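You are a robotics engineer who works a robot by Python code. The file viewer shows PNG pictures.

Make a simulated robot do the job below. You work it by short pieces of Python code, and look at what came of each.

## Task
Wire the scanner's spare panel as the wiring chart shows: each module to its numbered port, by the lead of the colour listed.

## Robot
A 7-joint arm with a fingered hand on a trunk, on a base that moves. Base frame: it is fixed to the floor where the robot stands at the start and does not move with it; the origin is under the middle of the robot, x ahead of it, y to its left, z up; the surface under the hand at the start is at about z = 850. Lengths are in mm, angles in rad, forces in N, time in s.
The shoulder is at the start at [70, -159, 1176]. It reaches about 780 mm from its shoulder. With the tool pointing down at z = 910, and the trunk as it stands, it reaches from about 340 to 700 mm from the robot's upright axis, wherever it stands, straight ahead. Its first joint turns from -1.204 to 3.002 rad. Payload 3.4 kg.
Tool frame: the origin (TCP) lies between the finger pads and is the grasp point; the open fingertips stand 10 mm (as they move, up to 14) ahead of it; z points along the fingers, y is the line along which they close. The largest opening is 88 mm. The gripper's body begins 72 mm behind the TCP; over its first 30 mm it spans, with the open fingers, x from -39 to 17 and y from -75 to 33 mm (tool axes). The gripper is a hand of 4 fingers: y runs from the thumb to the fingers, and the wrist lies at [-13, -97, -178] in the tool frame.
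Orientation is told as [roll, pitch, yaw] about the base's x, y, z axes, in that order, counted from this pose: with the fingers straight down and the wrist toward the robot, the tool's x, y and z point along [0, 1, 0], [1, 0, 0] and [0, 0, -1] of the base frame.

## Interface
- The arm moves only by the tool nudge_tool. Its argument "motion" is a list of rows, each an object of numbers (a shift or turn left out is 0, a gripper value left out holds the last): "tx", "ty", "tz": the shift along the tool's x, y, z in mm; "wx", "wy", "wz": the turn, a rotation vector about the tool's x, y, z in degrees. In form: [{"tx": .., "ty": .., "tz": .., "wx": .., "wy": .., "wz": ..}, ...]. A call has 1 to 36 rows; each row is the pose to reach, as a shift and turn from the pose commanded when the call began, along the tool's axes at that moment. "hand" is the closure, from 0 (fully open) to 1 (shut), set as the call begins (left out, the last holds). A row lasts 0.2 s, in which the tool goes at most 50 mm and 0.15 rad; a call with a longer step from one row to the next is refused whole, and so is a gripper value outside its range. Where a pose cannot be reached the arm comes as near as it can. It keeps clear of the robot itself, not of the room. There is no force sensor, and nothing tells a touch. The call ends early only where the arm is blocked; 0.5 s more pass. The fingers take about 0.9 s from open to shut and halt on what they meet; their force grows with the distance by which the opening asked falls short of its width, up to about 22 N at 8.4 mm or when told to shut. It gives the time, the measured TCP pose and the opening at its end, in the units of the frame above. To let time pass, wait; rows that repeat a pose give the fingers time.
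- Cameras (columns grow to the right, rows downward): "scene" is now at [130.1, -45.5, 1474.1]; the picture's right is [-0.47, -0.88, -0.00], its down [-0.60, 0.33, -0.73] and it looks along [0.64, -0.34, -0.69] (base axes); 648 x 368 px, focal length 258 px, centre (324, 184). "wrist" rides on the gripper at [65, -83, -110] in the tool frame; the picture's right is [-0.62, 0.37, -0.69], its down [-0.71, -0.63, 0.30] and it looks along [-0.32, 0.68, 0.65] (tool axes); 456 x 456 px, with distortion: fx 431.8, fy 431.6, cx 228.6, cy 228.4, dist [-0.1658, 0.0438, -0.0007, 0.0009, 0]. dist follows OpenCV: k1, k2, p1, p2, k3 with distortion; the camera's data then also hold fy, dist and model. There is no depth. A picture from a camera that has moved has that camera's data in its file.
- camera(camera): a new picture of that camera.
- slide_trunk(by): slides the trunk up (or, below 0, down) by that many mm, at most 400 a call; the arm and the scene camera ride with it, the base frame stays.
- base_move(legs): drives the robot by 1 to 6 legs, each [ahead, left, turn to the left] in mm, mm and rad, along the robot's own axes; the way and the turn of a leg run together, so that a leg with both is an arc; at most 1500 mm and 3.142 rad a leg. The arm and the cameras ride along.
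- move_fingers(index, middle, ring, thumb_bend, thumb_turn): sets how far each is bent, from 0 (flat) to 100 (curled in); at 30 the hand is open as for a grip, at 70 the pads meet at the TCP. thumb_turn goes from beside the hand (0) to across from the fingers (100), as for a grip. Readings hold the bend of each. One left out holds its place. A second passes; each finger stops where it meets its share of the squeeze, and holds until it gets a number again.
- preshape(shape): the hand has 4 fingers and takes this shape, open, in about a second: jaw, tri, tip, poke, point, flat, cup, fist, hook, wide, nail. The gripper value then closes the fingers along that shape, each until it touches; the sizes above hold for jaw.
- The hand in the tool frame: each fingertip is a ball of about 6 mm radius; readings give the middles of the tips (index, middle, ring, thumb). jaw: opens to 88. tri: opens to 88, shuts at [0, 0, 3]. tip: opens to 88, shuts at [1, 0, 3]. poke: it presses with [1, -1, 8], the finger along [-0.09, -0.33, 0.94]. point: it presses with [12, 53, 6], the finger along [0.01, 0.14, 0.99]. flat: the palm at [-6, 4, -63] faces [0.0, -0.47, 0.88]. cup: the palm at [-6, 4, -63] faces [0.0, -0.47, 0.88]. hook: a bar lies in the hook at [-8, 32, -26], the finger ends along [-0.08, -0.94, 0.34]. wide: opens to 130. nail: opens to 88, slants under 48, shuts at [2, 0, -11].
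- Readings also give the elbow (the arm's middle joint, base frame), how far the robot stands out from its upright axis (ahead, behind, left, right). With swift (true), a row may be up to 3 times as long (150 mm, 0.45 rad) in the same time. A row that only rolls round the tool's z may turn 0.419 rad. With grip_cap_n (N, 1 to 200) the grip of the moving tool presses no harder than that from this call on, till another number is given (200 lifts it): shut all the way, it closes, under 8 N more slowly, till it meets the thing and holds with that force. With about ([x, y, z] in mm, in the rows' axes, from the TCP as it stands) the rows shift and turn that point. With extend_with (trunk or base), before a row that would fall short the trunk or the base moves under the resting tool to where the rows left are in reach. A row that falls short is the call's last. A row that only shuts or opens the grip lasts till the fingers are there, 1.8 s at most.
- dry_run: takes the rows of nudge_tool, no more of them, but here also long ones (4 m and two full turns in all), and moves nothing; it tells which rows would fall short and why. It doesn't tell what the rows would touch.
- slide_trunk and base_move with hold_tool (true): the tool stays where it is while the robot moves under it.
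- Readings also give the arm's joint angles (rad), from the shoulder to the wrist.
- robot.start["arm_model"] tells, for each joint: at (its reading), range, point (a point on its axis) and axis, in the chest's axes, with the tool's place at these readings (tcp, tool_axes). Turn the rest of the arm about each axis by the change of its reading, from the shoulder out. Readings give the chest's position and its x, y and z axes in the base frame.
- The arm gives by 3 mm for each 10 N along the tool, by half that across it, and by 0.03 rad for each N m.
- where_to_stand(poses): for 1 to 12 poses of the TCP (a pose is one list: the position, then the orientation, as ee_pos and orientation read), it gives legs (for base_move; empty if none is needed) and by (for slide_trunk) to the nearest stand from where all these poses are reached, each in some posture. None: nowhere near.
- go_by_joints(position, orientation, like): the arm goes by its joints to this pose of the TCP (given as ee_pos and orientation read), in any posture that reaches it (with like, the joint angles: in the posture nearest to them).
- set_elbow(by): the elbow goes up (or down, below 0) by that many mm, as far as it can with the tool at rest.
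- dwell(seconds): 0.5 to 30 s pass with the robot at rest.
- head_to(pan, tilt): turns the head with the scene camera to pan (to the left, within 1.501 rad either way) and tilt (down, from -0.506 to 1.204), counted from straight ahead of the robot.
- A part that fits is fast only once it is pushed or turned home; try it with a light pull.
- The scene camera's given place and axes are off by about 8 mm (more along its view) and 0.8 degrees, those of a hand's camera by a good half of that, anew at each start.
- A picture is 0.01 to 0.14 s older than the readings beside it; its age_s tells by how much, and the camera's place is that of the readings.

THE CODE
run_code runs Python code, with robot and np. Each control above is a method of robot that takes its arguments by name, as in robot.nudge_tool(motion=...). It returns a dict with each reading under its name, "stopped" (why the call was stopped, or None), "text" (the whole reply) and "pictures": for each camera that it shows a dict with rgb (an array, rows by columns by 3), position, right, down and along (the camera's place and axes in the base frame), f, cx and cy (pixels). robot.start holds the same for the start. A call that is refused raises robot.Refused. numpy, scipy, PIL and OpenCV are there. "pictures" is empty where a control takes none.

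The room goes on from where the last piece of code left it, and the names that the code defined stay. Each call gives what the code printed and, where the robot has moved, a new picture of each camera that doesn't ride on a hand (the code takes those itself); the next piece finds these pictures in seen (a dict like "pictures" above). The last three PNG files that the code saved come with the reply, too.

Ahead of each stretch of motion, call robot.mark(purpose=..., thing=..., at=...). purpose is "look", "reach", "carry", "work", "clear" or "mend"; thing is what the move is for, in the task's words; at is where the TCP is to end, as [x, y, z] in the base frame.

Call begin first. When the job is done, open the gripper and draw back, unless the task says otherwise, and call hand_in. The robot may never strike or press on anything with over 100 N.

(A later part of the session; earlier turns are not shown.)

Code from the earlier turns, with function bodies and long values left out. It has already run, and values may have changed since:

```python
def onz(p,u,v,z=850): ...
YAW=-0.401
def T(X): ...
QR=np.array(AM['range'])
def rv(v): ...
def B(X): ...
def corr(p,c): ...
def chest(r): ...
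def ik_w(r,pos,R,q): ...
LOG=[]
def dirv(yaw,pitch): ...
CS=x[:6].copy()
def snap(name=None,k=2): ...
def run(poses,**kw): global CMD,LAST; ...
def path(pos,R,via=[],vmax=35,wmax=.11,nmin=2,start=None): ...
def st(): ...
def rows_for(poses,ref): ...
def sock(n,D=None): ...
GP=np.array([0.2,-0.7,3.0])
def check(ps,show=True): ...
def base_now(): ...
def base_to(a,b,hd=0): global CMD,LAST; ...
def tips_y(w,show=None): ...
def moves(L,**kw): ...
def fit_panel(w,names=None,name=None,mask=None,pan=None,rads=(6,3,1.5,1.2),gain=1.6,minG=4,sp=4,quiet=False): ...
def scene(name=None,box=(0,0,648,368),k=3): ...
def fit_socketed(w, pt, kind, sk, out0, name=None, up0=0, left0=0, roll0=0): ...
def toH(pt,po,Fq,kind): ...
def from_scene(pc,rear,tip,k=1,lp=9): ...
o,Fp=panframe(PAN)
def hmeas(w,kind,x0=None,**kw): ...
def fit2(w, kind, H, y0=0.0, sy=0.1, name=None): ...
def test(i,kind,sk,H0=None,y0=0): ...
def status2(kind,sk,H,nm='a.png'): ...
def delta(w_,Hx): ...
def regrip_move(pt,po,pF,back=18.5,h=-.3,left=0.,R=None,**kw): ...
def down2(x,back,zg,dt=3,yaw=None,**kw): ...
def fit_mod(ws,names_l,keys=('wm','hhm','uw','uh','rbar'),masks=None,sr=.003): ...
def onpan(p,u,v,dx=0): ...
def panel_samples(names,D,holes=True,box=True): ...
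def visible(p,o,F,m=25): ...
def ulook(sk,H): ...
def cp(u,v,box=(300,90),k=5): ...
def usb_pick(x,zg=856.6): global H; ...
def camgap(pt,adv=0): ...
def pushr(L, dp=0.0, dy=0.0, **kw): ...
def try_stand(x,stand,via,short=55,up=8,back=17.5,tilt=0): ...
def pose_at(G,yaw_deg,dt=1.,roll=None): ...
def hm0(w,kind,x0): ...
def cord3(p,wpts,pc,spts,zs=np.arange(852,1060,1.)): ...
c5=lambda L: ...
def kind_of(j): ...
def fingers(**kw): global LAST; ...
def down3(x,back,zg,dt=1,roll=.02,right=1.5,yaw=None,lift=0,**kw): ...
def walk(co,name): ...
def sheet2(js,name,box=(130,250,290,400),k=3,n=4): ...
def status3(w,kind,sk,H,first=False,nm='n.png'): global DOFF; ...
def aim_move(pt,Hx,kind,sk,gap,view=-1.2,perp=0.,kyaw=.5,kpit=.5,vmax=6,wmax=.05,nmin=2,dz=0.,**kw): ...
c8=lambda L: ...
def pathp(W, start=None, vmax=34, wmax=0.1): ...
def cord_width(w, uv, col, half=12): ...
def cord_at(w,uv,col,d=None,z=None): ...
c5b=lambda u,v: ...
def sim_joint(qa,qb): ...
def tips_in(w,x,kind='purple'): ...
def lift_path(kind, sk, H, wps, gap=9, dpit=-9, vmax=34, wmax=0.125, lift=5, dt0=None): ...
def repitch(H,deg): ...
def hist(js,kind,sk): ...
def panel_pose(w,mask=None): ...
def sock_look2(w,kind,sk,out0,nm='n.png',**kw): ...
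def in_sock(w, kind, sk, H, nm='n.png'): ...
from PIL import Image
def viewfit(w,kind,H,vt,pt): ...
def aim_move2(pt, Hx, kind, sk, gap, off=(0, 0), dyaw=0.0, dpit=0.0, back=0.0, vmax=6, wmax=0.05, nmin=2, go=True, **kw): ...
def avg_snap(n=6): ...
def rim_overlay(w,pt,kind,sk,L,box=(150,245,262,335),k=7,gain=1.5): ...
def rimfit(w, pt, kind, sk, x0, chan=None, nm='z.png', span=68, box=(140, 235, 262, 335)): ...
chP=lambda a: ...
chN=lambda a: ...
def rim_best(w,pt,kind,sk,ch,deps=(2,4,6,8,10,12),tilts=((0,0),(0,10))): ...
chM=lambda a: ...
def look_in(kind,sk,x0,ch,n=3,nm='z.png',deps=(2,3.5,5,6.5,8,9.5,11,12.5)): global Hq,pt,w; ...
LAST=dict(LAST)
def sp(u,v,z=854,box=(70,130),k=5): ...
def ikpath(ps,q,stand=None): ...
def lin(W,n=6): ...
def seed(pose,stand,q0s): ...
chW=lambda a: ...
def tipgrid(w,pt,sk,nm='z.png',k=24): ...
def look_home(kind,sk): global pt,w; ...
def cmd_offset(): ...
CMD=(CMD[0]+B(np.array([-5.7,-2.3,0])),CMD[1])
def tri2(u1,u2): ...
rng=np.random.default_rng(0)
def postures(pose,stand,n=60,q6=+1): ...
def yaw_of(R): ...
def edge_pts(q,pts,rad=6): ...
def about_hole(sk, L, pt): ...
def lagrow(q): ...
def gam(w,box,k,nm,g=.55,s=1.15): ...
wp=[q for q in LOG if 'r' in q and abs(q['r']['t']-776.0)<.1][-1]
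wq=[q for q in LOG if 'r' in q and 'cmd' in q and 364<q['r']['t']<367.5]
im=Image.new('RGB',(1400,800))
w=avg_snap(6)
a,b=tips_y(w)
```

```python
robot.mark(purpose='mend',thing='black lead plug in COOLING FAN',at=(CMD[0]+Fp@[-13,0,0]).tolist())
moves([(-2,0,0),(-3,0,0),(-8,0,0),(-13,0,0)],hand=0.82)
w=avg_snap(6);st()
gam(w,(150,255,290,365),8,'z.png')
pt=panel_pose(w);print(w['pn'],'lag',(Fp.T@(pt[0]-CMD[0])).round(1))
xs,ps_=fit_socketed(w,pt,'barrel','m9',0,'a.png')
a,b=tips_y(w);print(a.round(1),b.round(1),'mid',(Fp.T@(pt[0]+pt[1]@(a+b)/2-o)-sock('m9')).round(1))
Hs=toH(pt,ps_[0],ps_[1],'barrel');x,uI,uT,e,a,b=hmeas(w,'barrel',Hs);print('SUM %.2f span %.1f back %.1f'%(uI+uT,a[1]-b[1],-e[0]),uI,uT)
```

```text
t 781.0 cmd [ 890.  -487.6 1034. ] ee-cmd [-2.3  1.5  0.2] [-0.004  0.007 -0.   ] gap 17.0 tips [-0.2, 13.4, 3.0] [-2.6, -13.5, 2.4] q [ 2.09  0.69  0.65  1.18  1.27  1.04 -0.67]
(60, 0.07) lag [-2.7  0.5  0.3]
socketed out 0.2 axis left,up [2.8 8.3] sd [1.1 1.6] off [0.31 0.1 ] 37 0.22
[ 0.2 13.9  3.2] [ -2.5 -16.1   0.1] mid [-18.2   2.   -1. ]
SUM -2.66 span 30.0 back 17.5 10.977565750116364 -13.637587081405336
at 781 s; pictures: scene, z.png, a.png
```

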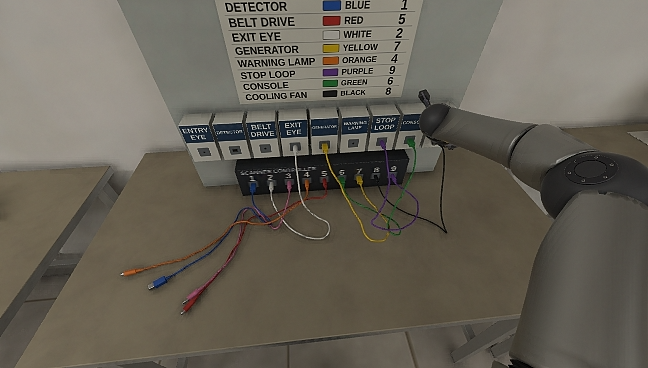

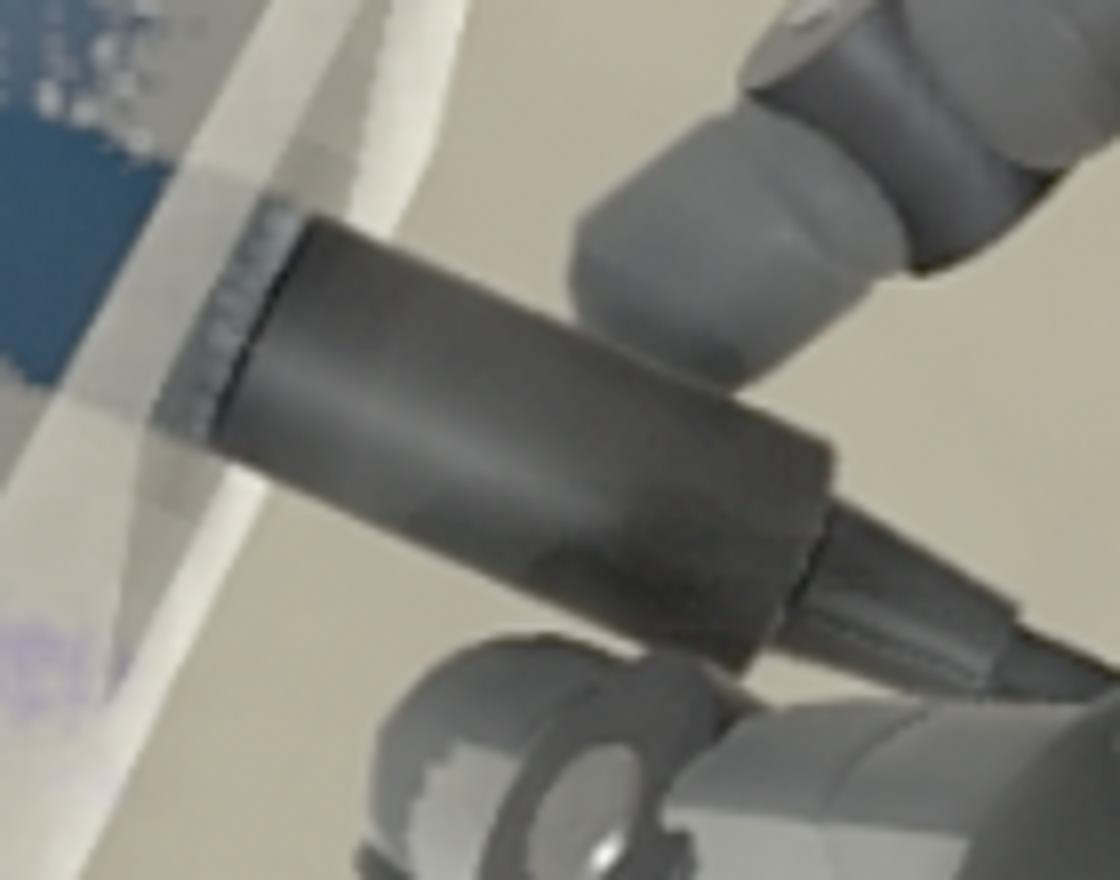

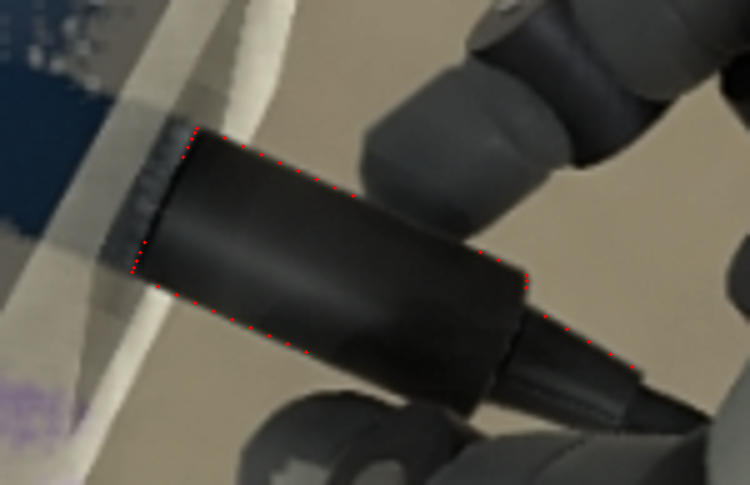

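```python
for tt,kind,sk in ((690.5,'purple','m7'),(727,'jack','m4'),(369,'orange','p4')):
    c=[q for q in LOG if 'r' in q and 'ptool' in q and abs(q['r']['t']-tt)<2.2]
    print(sk,[q['r']['t'] for q in c])
    q=c[-1];fit_socketed(q,q['ptool'],kind,sk,0,{'m7':'a.png','m4':'n.png','p4':'z.png'}[sk])
```

```text
m7 [690.5]
socketed out 0.8 axis left,up [-3.9 -6. ] sd [0.8 1.5] off [ 0.   -0.42] 64 0.25
m4 [727.1]
socketed out 0.1 axis left,up [1.7 5.1] sd [0.6 1.1] off [ 0.05 -0.13] 64 0.25
p4 [368.7]
socketed out 1.8 axis left,up [-5.8 -6.9] sd [0.6 1.3] off [ 0.19 -0.4 ] 62 0.19
at 781 s; pictures: a.png, n.png, z.png
```

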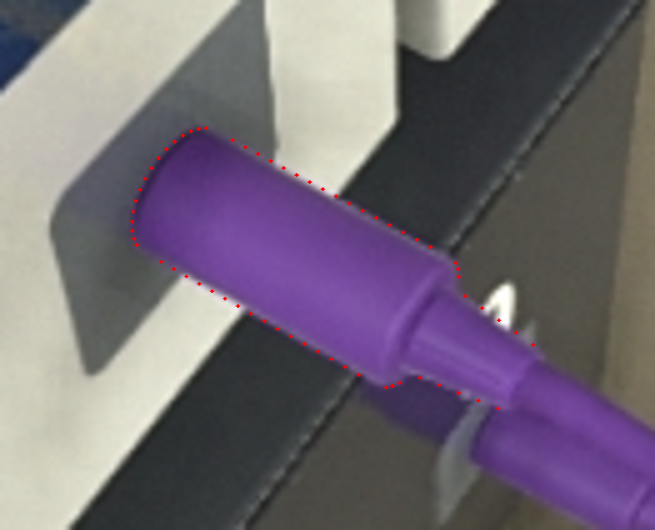

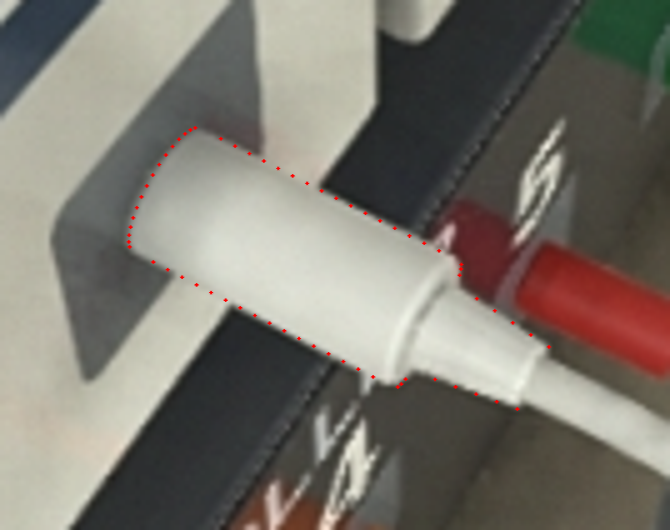

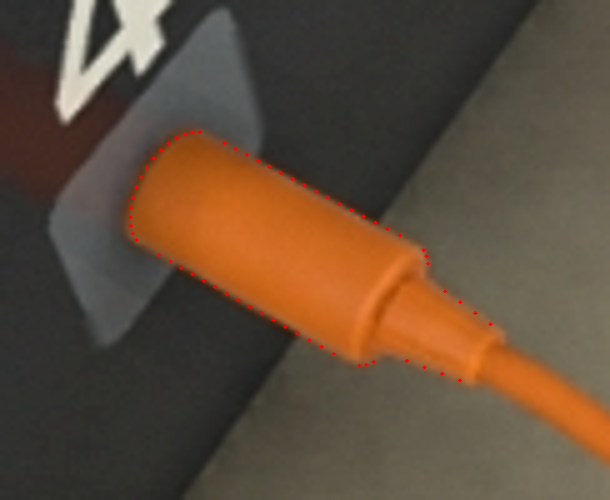

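```python
moves([(2,-1,-.5),(3.5,-1.8,-1.0)])
w=avg_snap(4);st();pt=panel_pose(w)
Hs=toH(pt,ps_[0],ps_[1],'barrel');x,uI,uT,e,a,b=hmeas(w,'barrel',Hs);print('SUM %.2f span %.1f back %.1f'%(uI+uT,a[1]-b[1],-e[0]),uI,uT,'mid',(Fp.T@(pt[0]+pt[1]@(a+b)/2-o)-sock('m9')).round(1),w['pn'])
gam(w,(150,255,290,365),8,'z.png')
```

```text
t 782.1 cmd [ 893.5 -489.4 1033. ] ee-cmd [-1.9  0.9 -0.2] [-0.004  0.007 -0.   ] gap 16.7 tips [-0.1, 14.5, 3.4] [-1.2, -15.3, 2.2] q [ 2.07  0.67  0.65  1.15  1.28  1.03 -0.68]
SUM -1.07 span 31.0 back 14.7 12.212191734502309 -13.281848138716938 mid [-12.7  -0.1  -2.3] (59, 0.15)
at 782 s; pictures: scene, z.png
```

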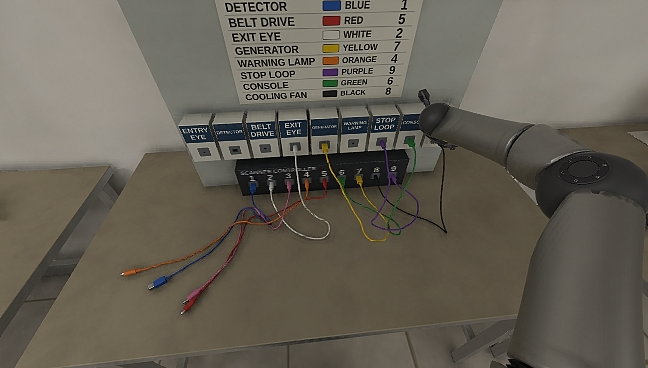

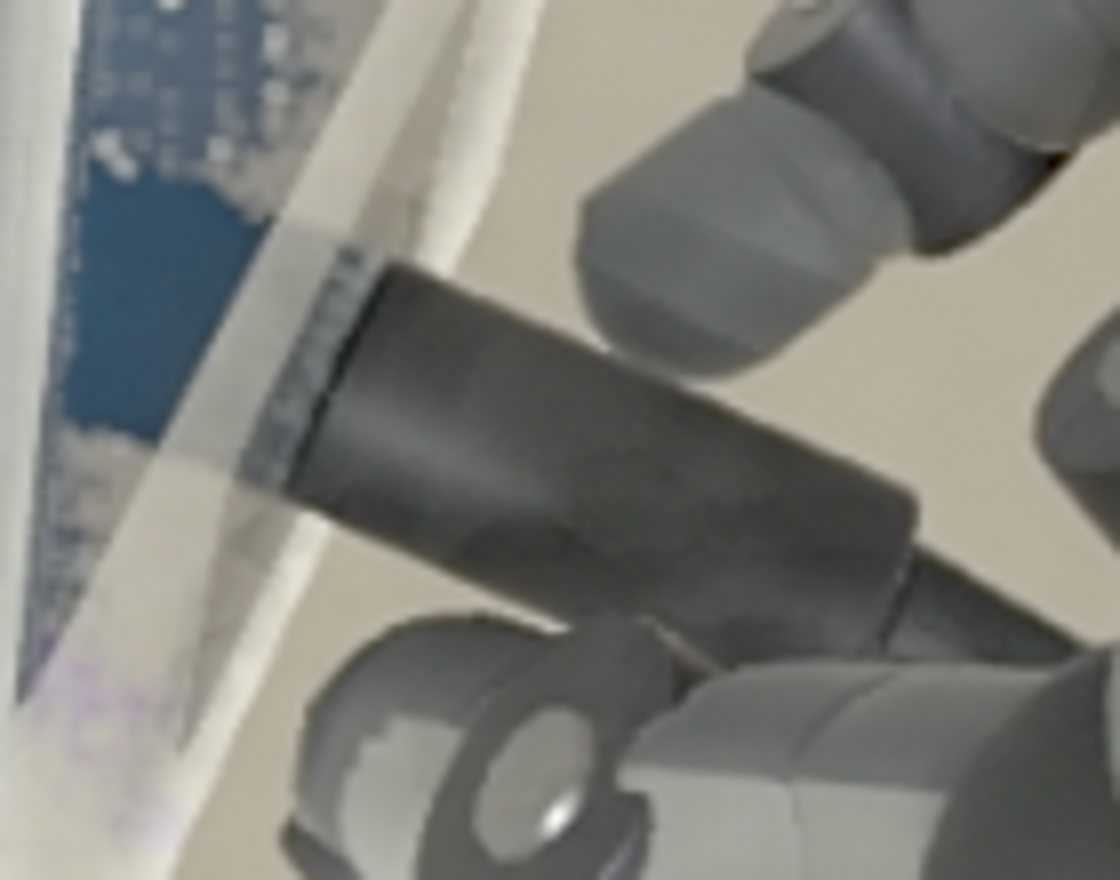

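```python
robot.mark(purpose='work',thing='black lead plug into COOLING FAN',at=(CMD[0]+Fp@[7,1.5,.8]).tolist())
moves([(0,0,0),(1,.2,.2),(3,.6,.5),(5,1.1,.8),(7,1.6,.8)],hand=0.955)
w=avg_snap(6);st()
gam(w,(150,255,290,365),8,'z.png')
a,b=tips_y(w);print(a.round(1),b.round(1))
```

```text
t 783.8 cmd [ 900.5 -487.8 1033.8] ee-cmd [-5.   0.5 -1. ] [-0.003  0.007 -0.004] gap 6.8 tips [0.2, 10.2, 2.2] [-3.1, -9.5, 1.8] q [ 2.05  0.65  0.66  1.11  1.3   1.03 -0.71]
[ 0.7 10.4  3.6] [ -1.6 -10.    0.7]
at 784 s; pictures: scene, z.png
```

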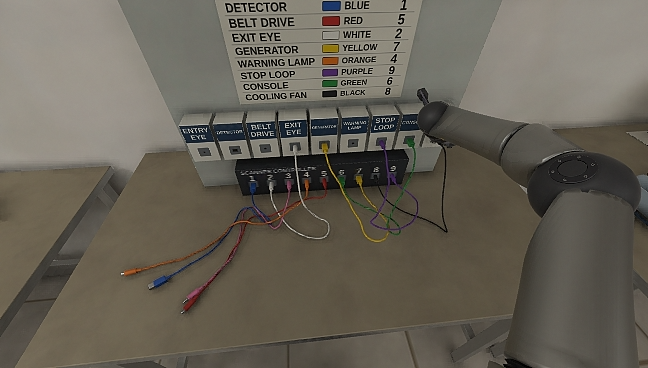

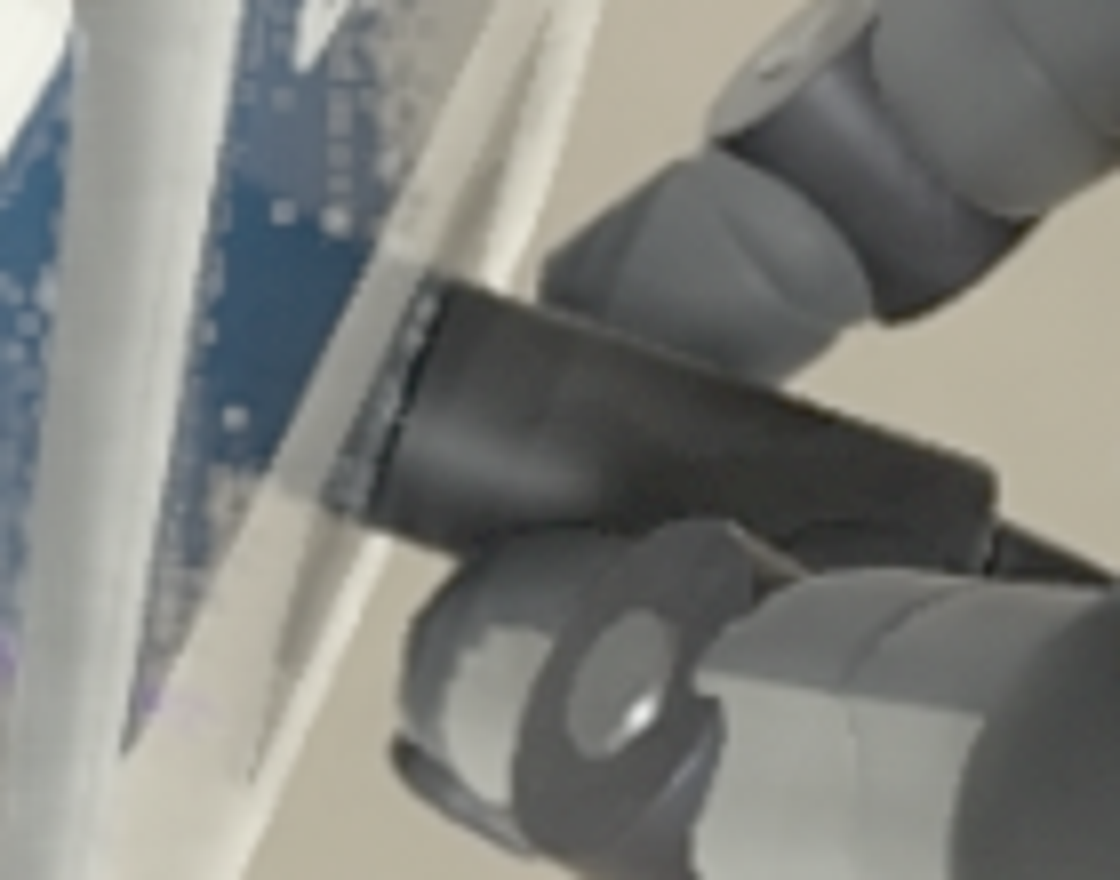

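```python
moves([(1,1.2,.2),(2,2.4,.4)])
w=avg_snap(6);st()
gam(w,(150,255,290,365),8,'z.png')
a,b=tips_y(w);print(a.round(1),b.round(1))
```

```text
t 784.8 cmd [ 902.5 -485.4 1034.2] ee-cmd [-5.6 -2.2  0.4] [-0.002  0.009 -0.006] gap 7.2 tips [0.0, 10.5, 4.1] [-3.0, -8.3, 2.9] q [ 2.05  0.65  0.66  1.1   1.3   1.04 -0.71]
[ 0.6 11.3  3.5] [-1.6 -9.2  0.7]
at 785 s; pictures: scene, z.png
```

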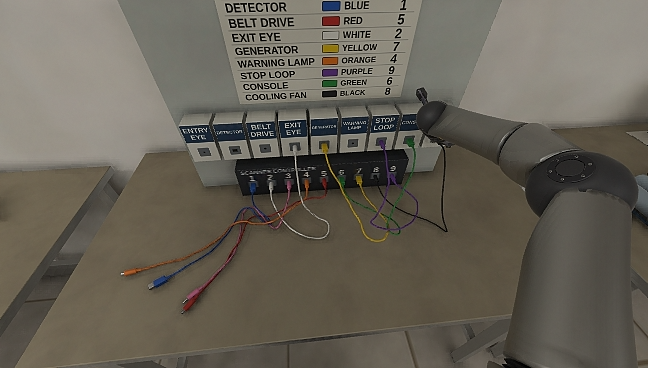

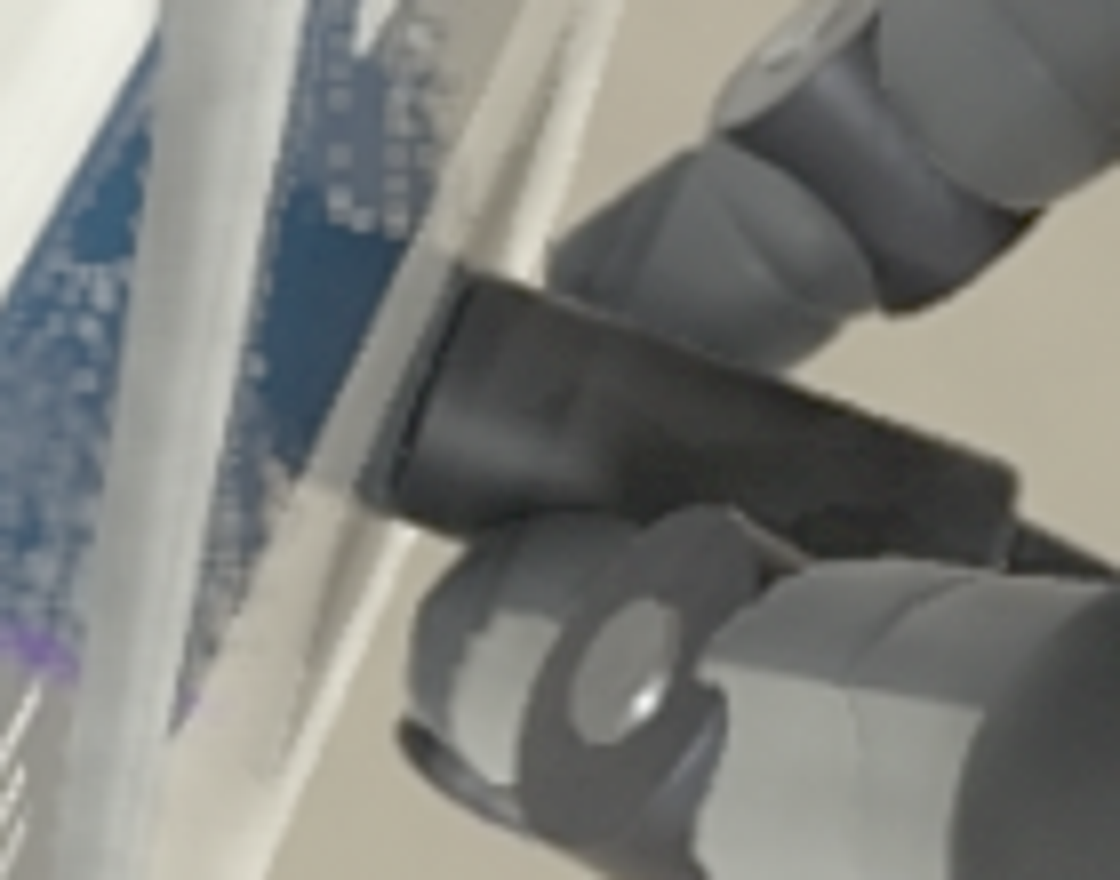

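```python
c0=CMD[0].copy();R=CMD[1]
robot.mark(purpose='clear',thing='black lead plug in COOLING FAN',at=(c0+Fp@[-55,-2,36]).tolist())
ps=[(c0+Fp@[-3,-1.5,0],R),(c0+Fp@[-4,-2,0],R)];ps+=path(c0+Fp@[-55,-2,36],R,via=[c0+Fp@[-11,-2,16]],vmax=20,start=ps[-1])
run(ps,hand=0.72);st()
w=avg_snap(4);pt=fit_panel(w,rads=(5,3,1.5,1.2));xs,_=fit_socketed(w,pt,'barrel','m9',0,'a.png')
gam(w,(0,120,300,420),4,'z.png',g=.7,s=1.1)
s=scene('s.png',(100,100,480,340),4)
```

```text
t 786.9 cmd [ 847.5 -487.4 1070.2] ee-cmd [-1.3  0.7  0.2] [-0.003  0.005  0.001] gap 24.5 tips [0.1, 17.8, 3.7] [-0.1, -18.8, 3.4] q [ 2.28  0.82  0.63  1.43  1.2   1.16 -0.65]
panel m9 m9 tool corr [-1.38  0.92  0.52] [-0.001 -0.001 -0.   ] sd [0.22 0.19 0.5 ] n,med (52, 0.07)
socketed out 0.2 axis left,up [-0.4 -2.5] sd [0.8 1.5] off [ 0.01 -0.11] 64 0.12
at 787 s; pictures: scene, a.png, z.png, s.png
```

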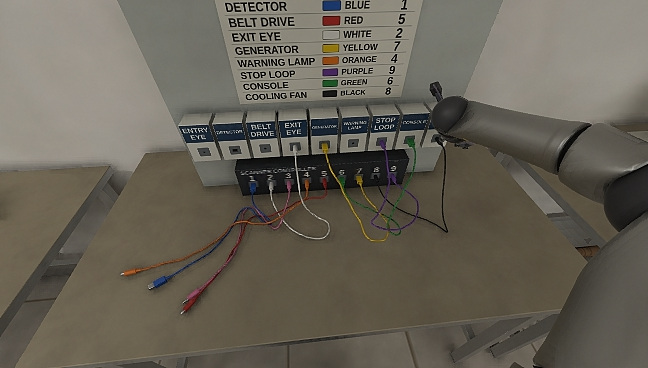

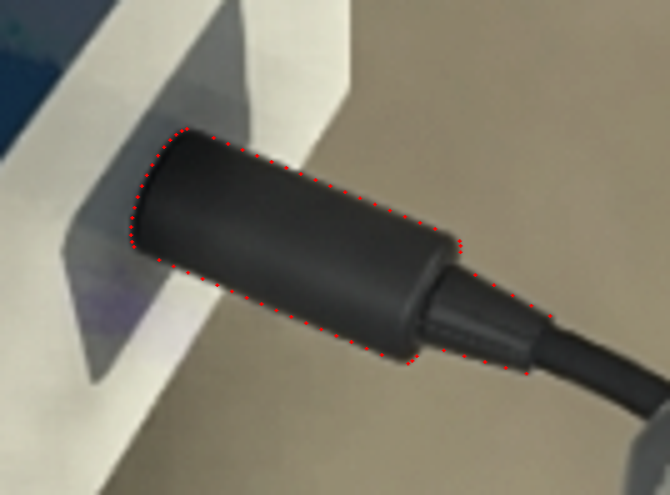

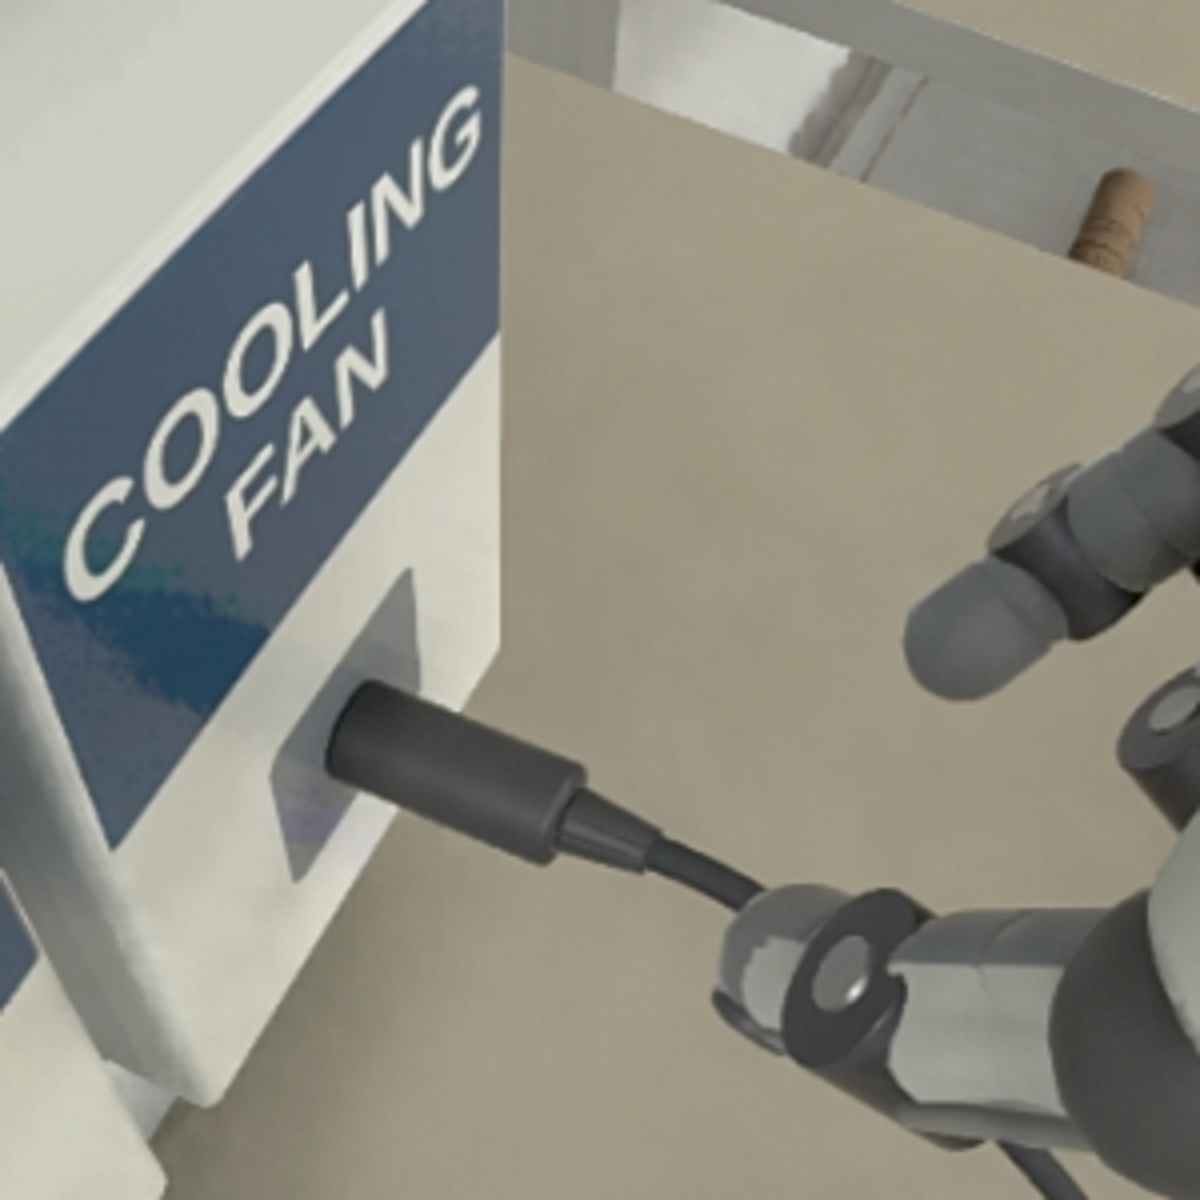

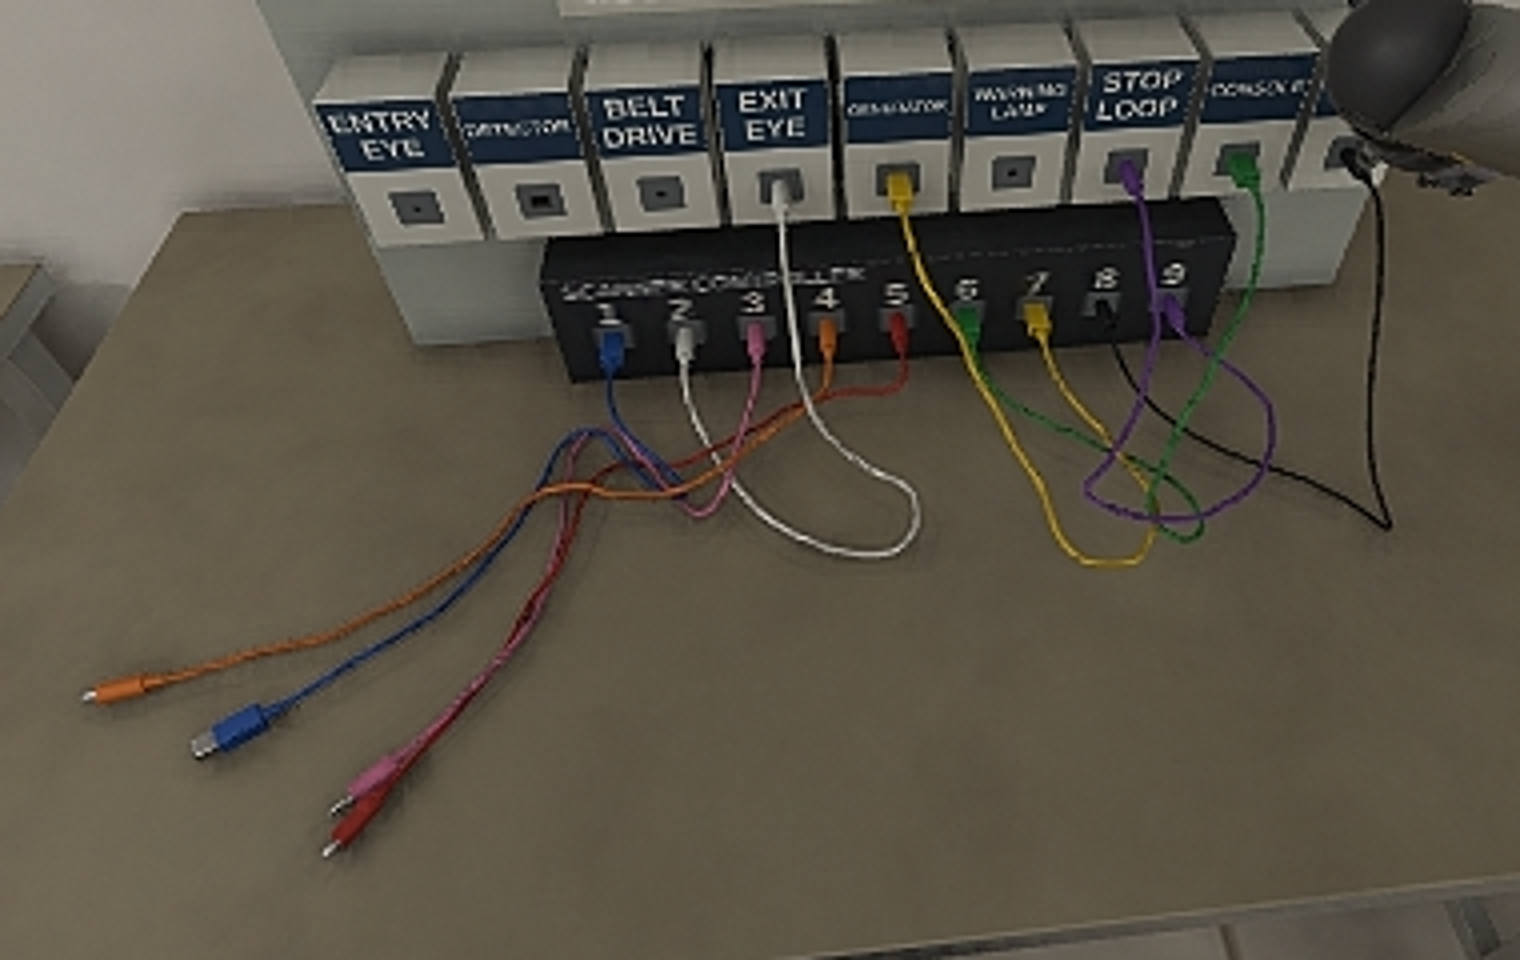

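```python
def scene_avg(n=8):
    ps=[robot.camera(camera='scene')['pictures']['scene'] for _ in range(n)];p=dict(ps[-1]);p['rgb']=np.mean([q['rgb'].astype(float) for q in ps],0).round().astype(np.uint8);return p
sp_=scene_avg();gam(sp_,(215,170,345,250),11,'s.png',g=.7,s=1.3)
pc=corr(sp_,CS)
xo=from_scene(pc,(100*4+146,100*4+682),(100*4+84,100*4+698),k=4)
xb=from_scene(pc,(400+262,400+714),(400+196,400+750),k=4,lp=13)
xp=from_scene(pc,(400+392,400+762),(400+332,400+813),k=4,lp=14)
xr=from_scene(pc,(400+378,400+800),(400+325,400+855),k=4)
for u,v in [(290,703),(350,660),(430,615),(480,570),(525,515)]:print(T(onz(pc,100+(u+.5)/4-.5,100+(v+.5)/4-.5,853)).round(0))
```

```text
scene: front [671.7 350.  856.5] yaw 102 len 34
scene: front [636.2 267.7 856.5] yaw 121 len 37
scene: front [594.1 178.9 856.5] yaw 134 len 38
scene: front [568.7 181.  856.5] yaw 142 len 35
[654. 233. 853.]
[680. 204. 853.]
[707. 161. 853.]
[738. 134. 853.]
[781. 111. 853.]
at 787 s; pictures: s.png
```

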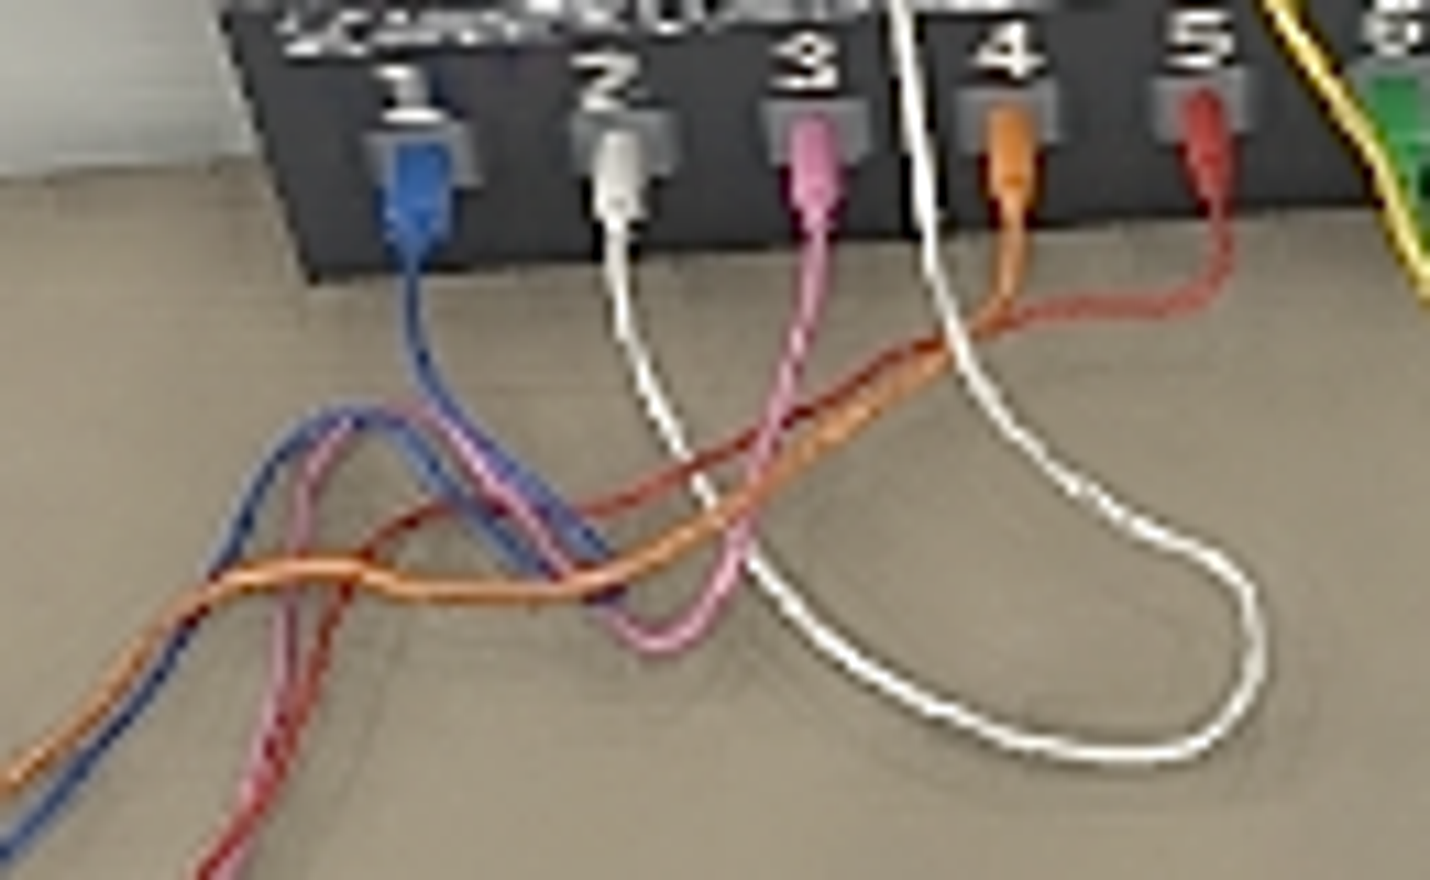

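```python
print(QR)
print(LAST['text'])
def restand(ps,stand):
    # poses as the arm would see them from stand (a,b,heading in degrees against the table), moved to the present base
    c0,C0=chest(LAST);h0=np.arctan2(C0[1,0],C0[0,0]);s=B([stand[0],stand[1],0]);h=YAW+np.radians(stand[2] if len(stand)>2 else 0)
    M=rv([0,0,h0-h]);return [(np.r_[c0[:2],0]+M@(p_-np.r_[s[:2],0]),M@R_) for p_,R_ in ps]
def dry(ps,full=False):
    t=robot.dry_run(motion=rows_for(ps,CMD))['text'];return t if full else t.split('\n')[0]
```

```text
[[-1.152  2.967]
 [-0.401  2.566]
 [-2.566  2.566]
 [ 0.035  2.513]
 [-2.862  2.862]
 [-2.007  2.007]
 [-3.002  3.002]]
t: 786.9
ee_pos: [589.1, -778.4, 1070.4]
orientation: [0.636, 0.034, -2.029]
finger_gap: 24.5
shape: tip
bend: [59.0, 93.0, 95.0, 60.0, 100.0]
fingertips: [[0.1, 17.8, 3.7], [-6.4, -2.4, -39.9], [-21.5, -5.5, -46.8], [-0.1, -18.8, 3.4]]
joint angles: [2.279, 0.819, 0.632, 1.433, 1.204, 1.161, -0.648]
elbow: [242.6, -592.1, 1274.8]
joints allow a turn about the tool's z of: [1.222, -3.316]
trunk travel left (down, up): [-782.0, 58.0]
robot x, y, heading: [160.7, -171.1, -0.402]
stands out: [643.0, 256.0, 256.0, 428.0]
chest position: [158.9, -178.4, 1159.2]
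chest axes: [[0.9216, -0.3883, -0.0006], [0.3883, 0.9216, 0.0016], [0.0, -0.0017, 1.0]]
head pan, tilt: [-0.101, 0.799]
at 787 s; pictures: none, as the robot has not moved
```

```python
def post2(pose,stand,n=30,q6=+1):
    pose=restand([pose],stand)[0];out=[]
    for j in range(n):
        q0=np.array([rng.uniform(1,2.8),rng.uniform(-.3,1.6),rng.uniform(-.6,1.2),rng.uniform(.6,2),rng.uniform(-2.8,2.8),q6*rng.uniform(.6,1.8),rng.uniform(-2.8,2.8)])
        q,e=ik_w(LAST,pose[0],pose[1],q0)
        if np.max(np.abs(e))<1e-3 and q[5]*q6>0:out.append((np.minimum(q-QR[:,0],QR[:,1]-q).min(),q))
    out.sort(key=lambda a:-a[0]);return out
Gp=(675,333,855.7)
for stand in [(217,195,0),(217,195,30),(217,100,0),(217,100,30)]:
    for q6 in (1,-1):
        o_=post2(pose_at(Gp,102,-8,.02),stand,q6=q6)
        print(stand,q6,len(o_),[(round(m,2),q.round(2).tolist()) for m,q in o_[:2]])
```

```text
(217, 195, 0) 1 19 [(np.float64(0.68), [1.65, 0.31, 1.01, 1.83, 0.58, 0.63, -1.02]), (np.float64(0.68), [1.3, 0.44, 1.39, 1.83, 0.62, 0.82, -1.43])]
(217, 195, 0) -1 5 [(np.float64(0.34), [1.47, 0.4, 1.21, 1.83, -2.52, -0.74, 1.89]), (np.float64(0.33), [1.22, 0.45, 1.48, 1.83, -2.53, -0.87, 1.64])]
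(217, 195, 30) 1 25 [(np.float64(0.33), [2.21, 0.14, 0.02, 2.18, -0.24, 0.71, 0.59]), (np.float64(0.33), [2.22, 0.08, -0.01, 2.18, -0.27, 0.72, 0.67])]
(217, 195, 30) -1 2 [(np.float64(0.03), [2.16, -0.37, -0.24, 2.18, 2.71, -0.88, -1.89]), (np.float64(0.03), [2.16, -0.37, -0.24, 2.18, 2.71, -0.88, -1.89])]
(217, 100, 0) 1 15 [(np.float64(0.52), [1.25, 0.12, 1.45, 1.56, 0.62, 0.9, -1.43]), (np.float64(0.51), [1.3, 0.11, 1.4, 1.56, 0.64, 0.87, -1.38])]
(217, 100, 0) -1 7 [(np.float64(0.42), [1.5, 0.05, 1.18, 1.56, -2.44, -0.75, 1.98]), (np.float64(0.4), [1.61, -0.0, 1.06, 1.56, -2.42, -0.67, 2.11])]
(217, 100, 30) 1 27 [(np.float64(0.54), [2.09, 0.2, 0.36, 1.97, 0.27, 0.61, 0.05]), (np.float64(0.54), [2.07, 0.25, 0.4, 1.97, 0.3, 0.62, -0.03])]
(217, 100, 30) -1 4 [(np.float64(0.19), [1.82, 0.6, 0.77, 1.97, -2.68, -0.78, 2.53]), (np.float64(0.17), [1.86, 0.56, 0.71, 1.97, -2.69, -0.75, 2.6])]
at 787 s; pictures: none, as the robot has not moved
```

```python
W=[(740,-150,1090,10,0),(690,100,1020,60,-4),(680,300,910,102,-8),(675,333,856,102,-8),(690,190,866,90,6),(660,120,940,70,4),(640,-50,1040,30,3),(700,-250,1080,0,2),(870,-248,1034,0,2),(893,-248,1034,0,2)]
for stand in [(217,195,0),(217,160,0),(217,120,0),(230,150,0)]:
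    ps=restand([pose_at(w_[:3],w_[3],w_[4],.02) for w_ in W],stand)
    t=dry(ps,True);print(stand,t[:600]);
    Q,m,e=ikpath(restand(lin(W,5),stand),np.array(LAST['joint angles']));print(Q[3::4].round(2),m,e)
```

```text
(217, 195, 0) would fall short: row 7, 8 (row 7: joint 4 at its end (1 is at the shoulder); short by 150.0 mm and 0.524 rad; another posture of the arm reaches the last pose; with extend_with the robot looks for a place from which the rows are in reach)
fingertips at the last pose, as now bent (base frame): [[601.0, -865.0, 1034.0], [581.0, -834.0, 1064.0], [568.0, -825.0, 1062.0], [616.0, -831.0, 1035.0]]
[[ 2.46  0.93  0.65  2.34  0.97  0.89 -0.82]
 [ 1.98  0.32  0.82  1.94  0.74  0.46 -0.93]
 [ 1.77  0.23  0.87  1.81  0.6   0.54 -0.86]
 [ 1.65  0.85  0.91  2.02  0.23  0.4  -0.74]
 [ 1.94  1.16  0.83  2.4   0.44  0.79 -0.77]
 [ 2.31  1.71  0.95  2.48  0.82  1.42 -0.95]
 [ 2.35  1.61  1.01  1.99  0.84  1.49 -1.  ]
 [ 2.    0.94  0.92  1.2   1.09  1.04 -0.88]
 [ 1.93  0.84  0.94  1.03  1.16  1.   -0.94]] [0.25 0.63 1.55 0.03 1.71 0.52 1.99] 0.119
(217, 160, 0) would fall short: row 7, 8 (row 7: joint 4 at its end (1 is at the shoulder); short by 150.0 mm and 0.524 rad; another posture of the arm reaches the last pose; with extend_with the robot looks for a place from which the rows are in reach)
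fingertips at the last pose, as now bent (base frame): [[615.0, -832.0, 1034.0], [594.0, -801.0, 1064.0], [581.0, -792.0, 1062.0], [630.0, -798.0, 1034.0]]
[[ 2.4   0.8   0.74  2.33  0.98  0.92 -0.7 ]
 [ 1.97  0.21  0.85  1.87  0.79  0.48 -0.9 ]
 [ 1.77  0.1   0.88  1.73  0.65  0.54 -0.84]
 [ 1.64  0.74  0.94  2.    0.22  0.48 -0.67]
 [ 1.89  1.01  0.89  2.4   0.42  0.88 -0.64]
 [ 2.28  1.55  0.96  2.48  0.82  1.46 -0.76]
 [ 2.33  1.56  1.02  2.07  0.85  1.55 -0.89]
 [ 1.99  0.92  0.95  1.29  1.05  1.11 -0.79]
 [ 1.94  0.83  0.97  1.13  1.1   1.07 -0.85]] [0.32 0.5  1.55 0.03 1.76 0.46 2.1 ] 0.141
(217, 120, 0) would fall short: row 7, 8 (row 7: joint 4 at its end (1 is at the shoulder); short by 134.0 mm and 0.471 rad; another posture of the arm reaches the last pose; with extend_with the robot looks for a place from which the rows are in reach)
fingertips at the last pose, as now bent (base frame): [[631.0, -796.0, 1034.0], [610.0, -764.0, 1064.0], [597.0, -756.0, 1061.0], [645.0, -761.0, 1034.0]]
[[ 2.34  0.65  0.83  2.29  1.    0.96 -0.59]
 [ 1.95  0.08  0.88  1.77  0.86  0.49 -0.9 ]
 [ 1.77 -0.04  0.89  1.61  0.74  0.54 -0.84]
 [ 1.63  0.6   0.96  1.96  0.23  0.55 -0.6 ]
 [ 1.85  0.83  0.95  2.36  0.43  0.98 -0.53]
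 [ 2.23  1.33  1.    2.48  0.85  1.52 -0.54]
 [ 2.3   1.48  1.02  2.14  0.88  1.61 -0.76]
 [ 1.98  0.89  0.98  1.36  1.02  1.2  -0.7 ]
 [ 1.93  0.8   1.    1.21  1.06  1.15 -0.75]] [0.39 0.37 1.54 0.03 1.73 0.39 2.1 ] 0.14
(230, 150, 0) would fall short: row 7, 8 (row 7: joint 4 at its end (1 is at the shoulder); short by 173.0 mm and 0.611 rad; another posture of the arm reaches the last pose; with extend_with the robot looks for a place from which the rows are in reach)
fingertips at the last pose, as now bent (base frame): [[607.0, -818.0, 1034.0], [586.0, -787.0, 1064.0], [573.0, -778.0, 1062.0], [622.0, -784.0, 1034.0]]
[[ 2.4   0.77  0.75  2.37  0.97  0.95 -0.64]
 [ 1.97  0.18  0.86  1.89  0.76  0.52 -0.85]
 [ 1.78  0.07  0.88  1.75  0.64  0.58 -0.79]
 [ 1.65  0.71  0.92  2.04  0.17  0.53 -0.6 ]
 [ 1.9   0.97  0.87  2.44  0.39  0.93 -0.58]
 [ 2.31  1.56  0.94  2.48  0.82  1.51 -0.73]
 [ 2.37  1.6   1.    2.13  0.85  1.59 -0.88]
 [ 2.04  0.95  0.92  1.39  1.03  1.15 -0.74]
 [ 1.98  0.87  0.93  1.24  1.08  1.11 -0.78]] [0.3  0.47 1.57 0.03 1.77 0.41 2.13] 0.21
at 787 s; pictures: scene
```

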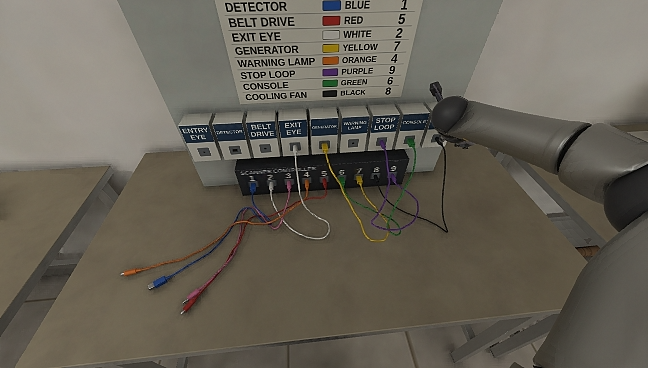

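```python
stand=(217,190,0)
W=[(790,-150,1090,10,0),(690,100,1020,60,-4),(680,300,910,102,-8),(675,333,856,102,-8),(662,230,866,93,6),(700,140,950,70,4),(755,0,1050,30,3),(780,-250,1085,0,2),(870,-248,1034,0,2),(897,-246,1034,0,2)]
ps=restand(lin(W,4),stand);print(dry(ps));Q,m,e=ikpath(ps,np.array(LAST['joint angles']));print(Q[2::3].round(2),m,e)
for nm,G,yw,b_ in (('pink',(606,166),134,152),('red',(582,170),142,-8),('blue',(645,252),121,72)):
    W=[(790,-150,1090,10,0),(690,100,1020,60,-4),(G[0]+10,G[1]-20,910,yw,-8),(*G,856,yw,-8),(690,190,866,95,6),(720,140,950,60,4),(790,b_,1020,15,3),(870,b_,1034,0,2),(897,b_+2,1034,0,2)]
    ps=restand(lin(W,4),stand);print(nm,dry(ps));Q,m,e=ikpath(ps,np.array(LAST['joint angles']));print(Q[2::3].round(2),m,e)
```

```text
every row is in reach
[[ 2.44  0.92  0.67  2.34  0.97  0.9  -0.81]
 [ 1.98  0.31  0.82  1.93  0.74  0.46 -0.92]
 [ 1.77  0.21  0.88  1.8   0.6   0.54 -0.86]
 [ 1.62  0.76  0.95  2.08  0.19  0.51 -0.69]
 [ 1.95  0.98  0.88  2.26  0.53  0.76 -0.72]
 [ 2.23  1.08  0.93  2.16  0.92  1.24 -0.65]
 [ 2.32  1.27  0.87  1.67  0.98  1.3  -0.9 ]
 [ 2.02  0.93  0.87  1.21  1.11  1.03 -0.85]
 [ 1.94  0.81  0.9   1.02  1.18  0.99 -0.92]] [0.39 0.61 1.62 0.17 1.68 0.7  2.08] 0.0
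pink every row is in reach
[[ 2.44  0.92  0.67  2.34  0.97  0.9  -0.81]
 [ 2.35  0.36  0.15  2.06  1.05 -0.43 -1.75]
 [ 2.11  0.47  0.32  2.03  1.13 -0.25 -1.96]
 [ 1.32  0.94  1.33  1.97  0.69  0.41 -1.44]
 [ 1.3   1.    1.61  2.22  0.53  1.12 -0.92]
 [ 1.43  0.46  1.73  1.79  0.62  1.9  -0.48]
 [ 1.51  0.17  1.73  1.17  0.61  1.86 -0.52]
 [ 1.52  0.08  1.73  0.95  0.6   1.76 -0.59]] [0.39 0.48 0.83 0.17 1.57 0.1  0.98] 0.0
red every row is in reach
[[ 2.44  0.92  0.67  2.34  0.97  0.9  -0.81]
 [ 2.36  0.3   0.13  2.09  1.   -0.52 -1.8 ]
 [ 2.14  0.38  0.27  2.05  1.09 -0.34 -1.98]
 [ 1.3   0.95  1.35  1.97  0.7   0.42 -1.46]
 [ 1.28  1.    1.63  2.22  0.53  1.12 -0.93]
 [ 1.42  0.97  1.75  1.97  0.66  1.64 -0.66]
 [ 1.49  0.63  1.75  1.45  0.64  1.73 -0.65]
 [ 1.5   0.54  1.74  1.27  0.63  1.66 -0.7 ]] [0.39 0.7  0.81 0.17 1.58 0.28 1.01] 0.0
blue every row is in reach
[[ 2.44  0.92  0.67  2.34  0.97  0.9  -0.81]
 [ 2.13  0.44  0.58  1.99  0.86  0.04 -1.36]
 [ 1.84  0.5   0.77  1.93  0.73  0.2  -1.4 ]
 [ 1.51  0.9   1.1   1.97  0.53  0.35 -1.17]
 [ 1.54  0.99  1.34  2.22  0.54  1.05 -0.79]
 [ 1.65  0.73  1.48  1.92  0.78  1.69 -0.43]
 [ 1.65  0.42  1.5   1.35  0.82  1.73 -0.46]
 [ 1.65  0.34  1.5   1.17  0.82  1.65 -0.53]] [0.39 0.74 1.06 0.17 1.77 0.28 1.6 ] 0.0
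at 787 s; pictures: scene
```

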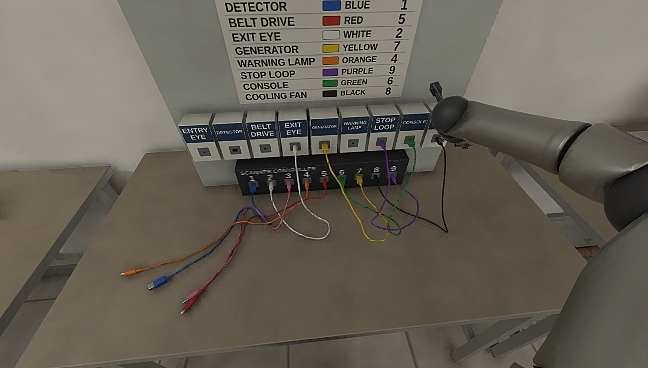

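```python
stand=(217,190);sh=B([*(np.array(stand)-base_now()),0])
G=xo[:3]-dirv(xo[3],0)*17.5;G[2]=855.7
p1,R1=pose_at(G,102,-8,.02);p1=p1-R1[:,2]*72+[0,0,14];g1=T(p1+R1@GP-sh);print(g1)
ps=pathp([(775,-440,1105,5,0),(725,-200,1060,50,-4),(700,-50,985,90,-7),(*g1,102,-8)],vmax=44,wmax=.125)
print(np.array([T(p_) for p_,_ in ps]).round()[::2].tolist())
if check(ps):
    robot.mark(purpose='reach',thing='orange lead plug',at=B(G).tolist())
    run(ps,hand=0.74);base_to(*stand);st()
    w=snap('a.png');sp_=scene_avg(4);gam(sp_,(200,130,560,368),4,'s.png',g=.8,s=1.2)
```

```text
[682.299   8.92  933.84 ]
[[832.0, -481.0, 1079.0], [772.0, -439.0, 1107.0], [748.0, -360.0, 1098.0], [736.0, -283.0, 1083.0], [726.0, -213.0, 1066.0], [717.0, -156.0, 1046.0], [710.0, -107.0, 1022.0], [701.0, -54.0, 989.0], [686.0, -1.0, 945.0]]
18 rows; every row is in reach | model end q [ 1.99  0.36  0.89  1.96  0.81  0.51 -1.03] margin 0.3
base at [217.1 192. ] heading 0.0036
t 793.9 cmd [683.8 302.4 936.4] ee-cmd [-1.4 -0.6  0.7] [ 0.     0.002 -0.004] gap 23.1 tips [0.4, 17.2, 3.0] [0.4, -18.2, 2.9] q [ 1.99  0.36  0.9   1.96  0.82  0.52 -1.03]
at 794 s; pictures: scene, a.png, s.png
```

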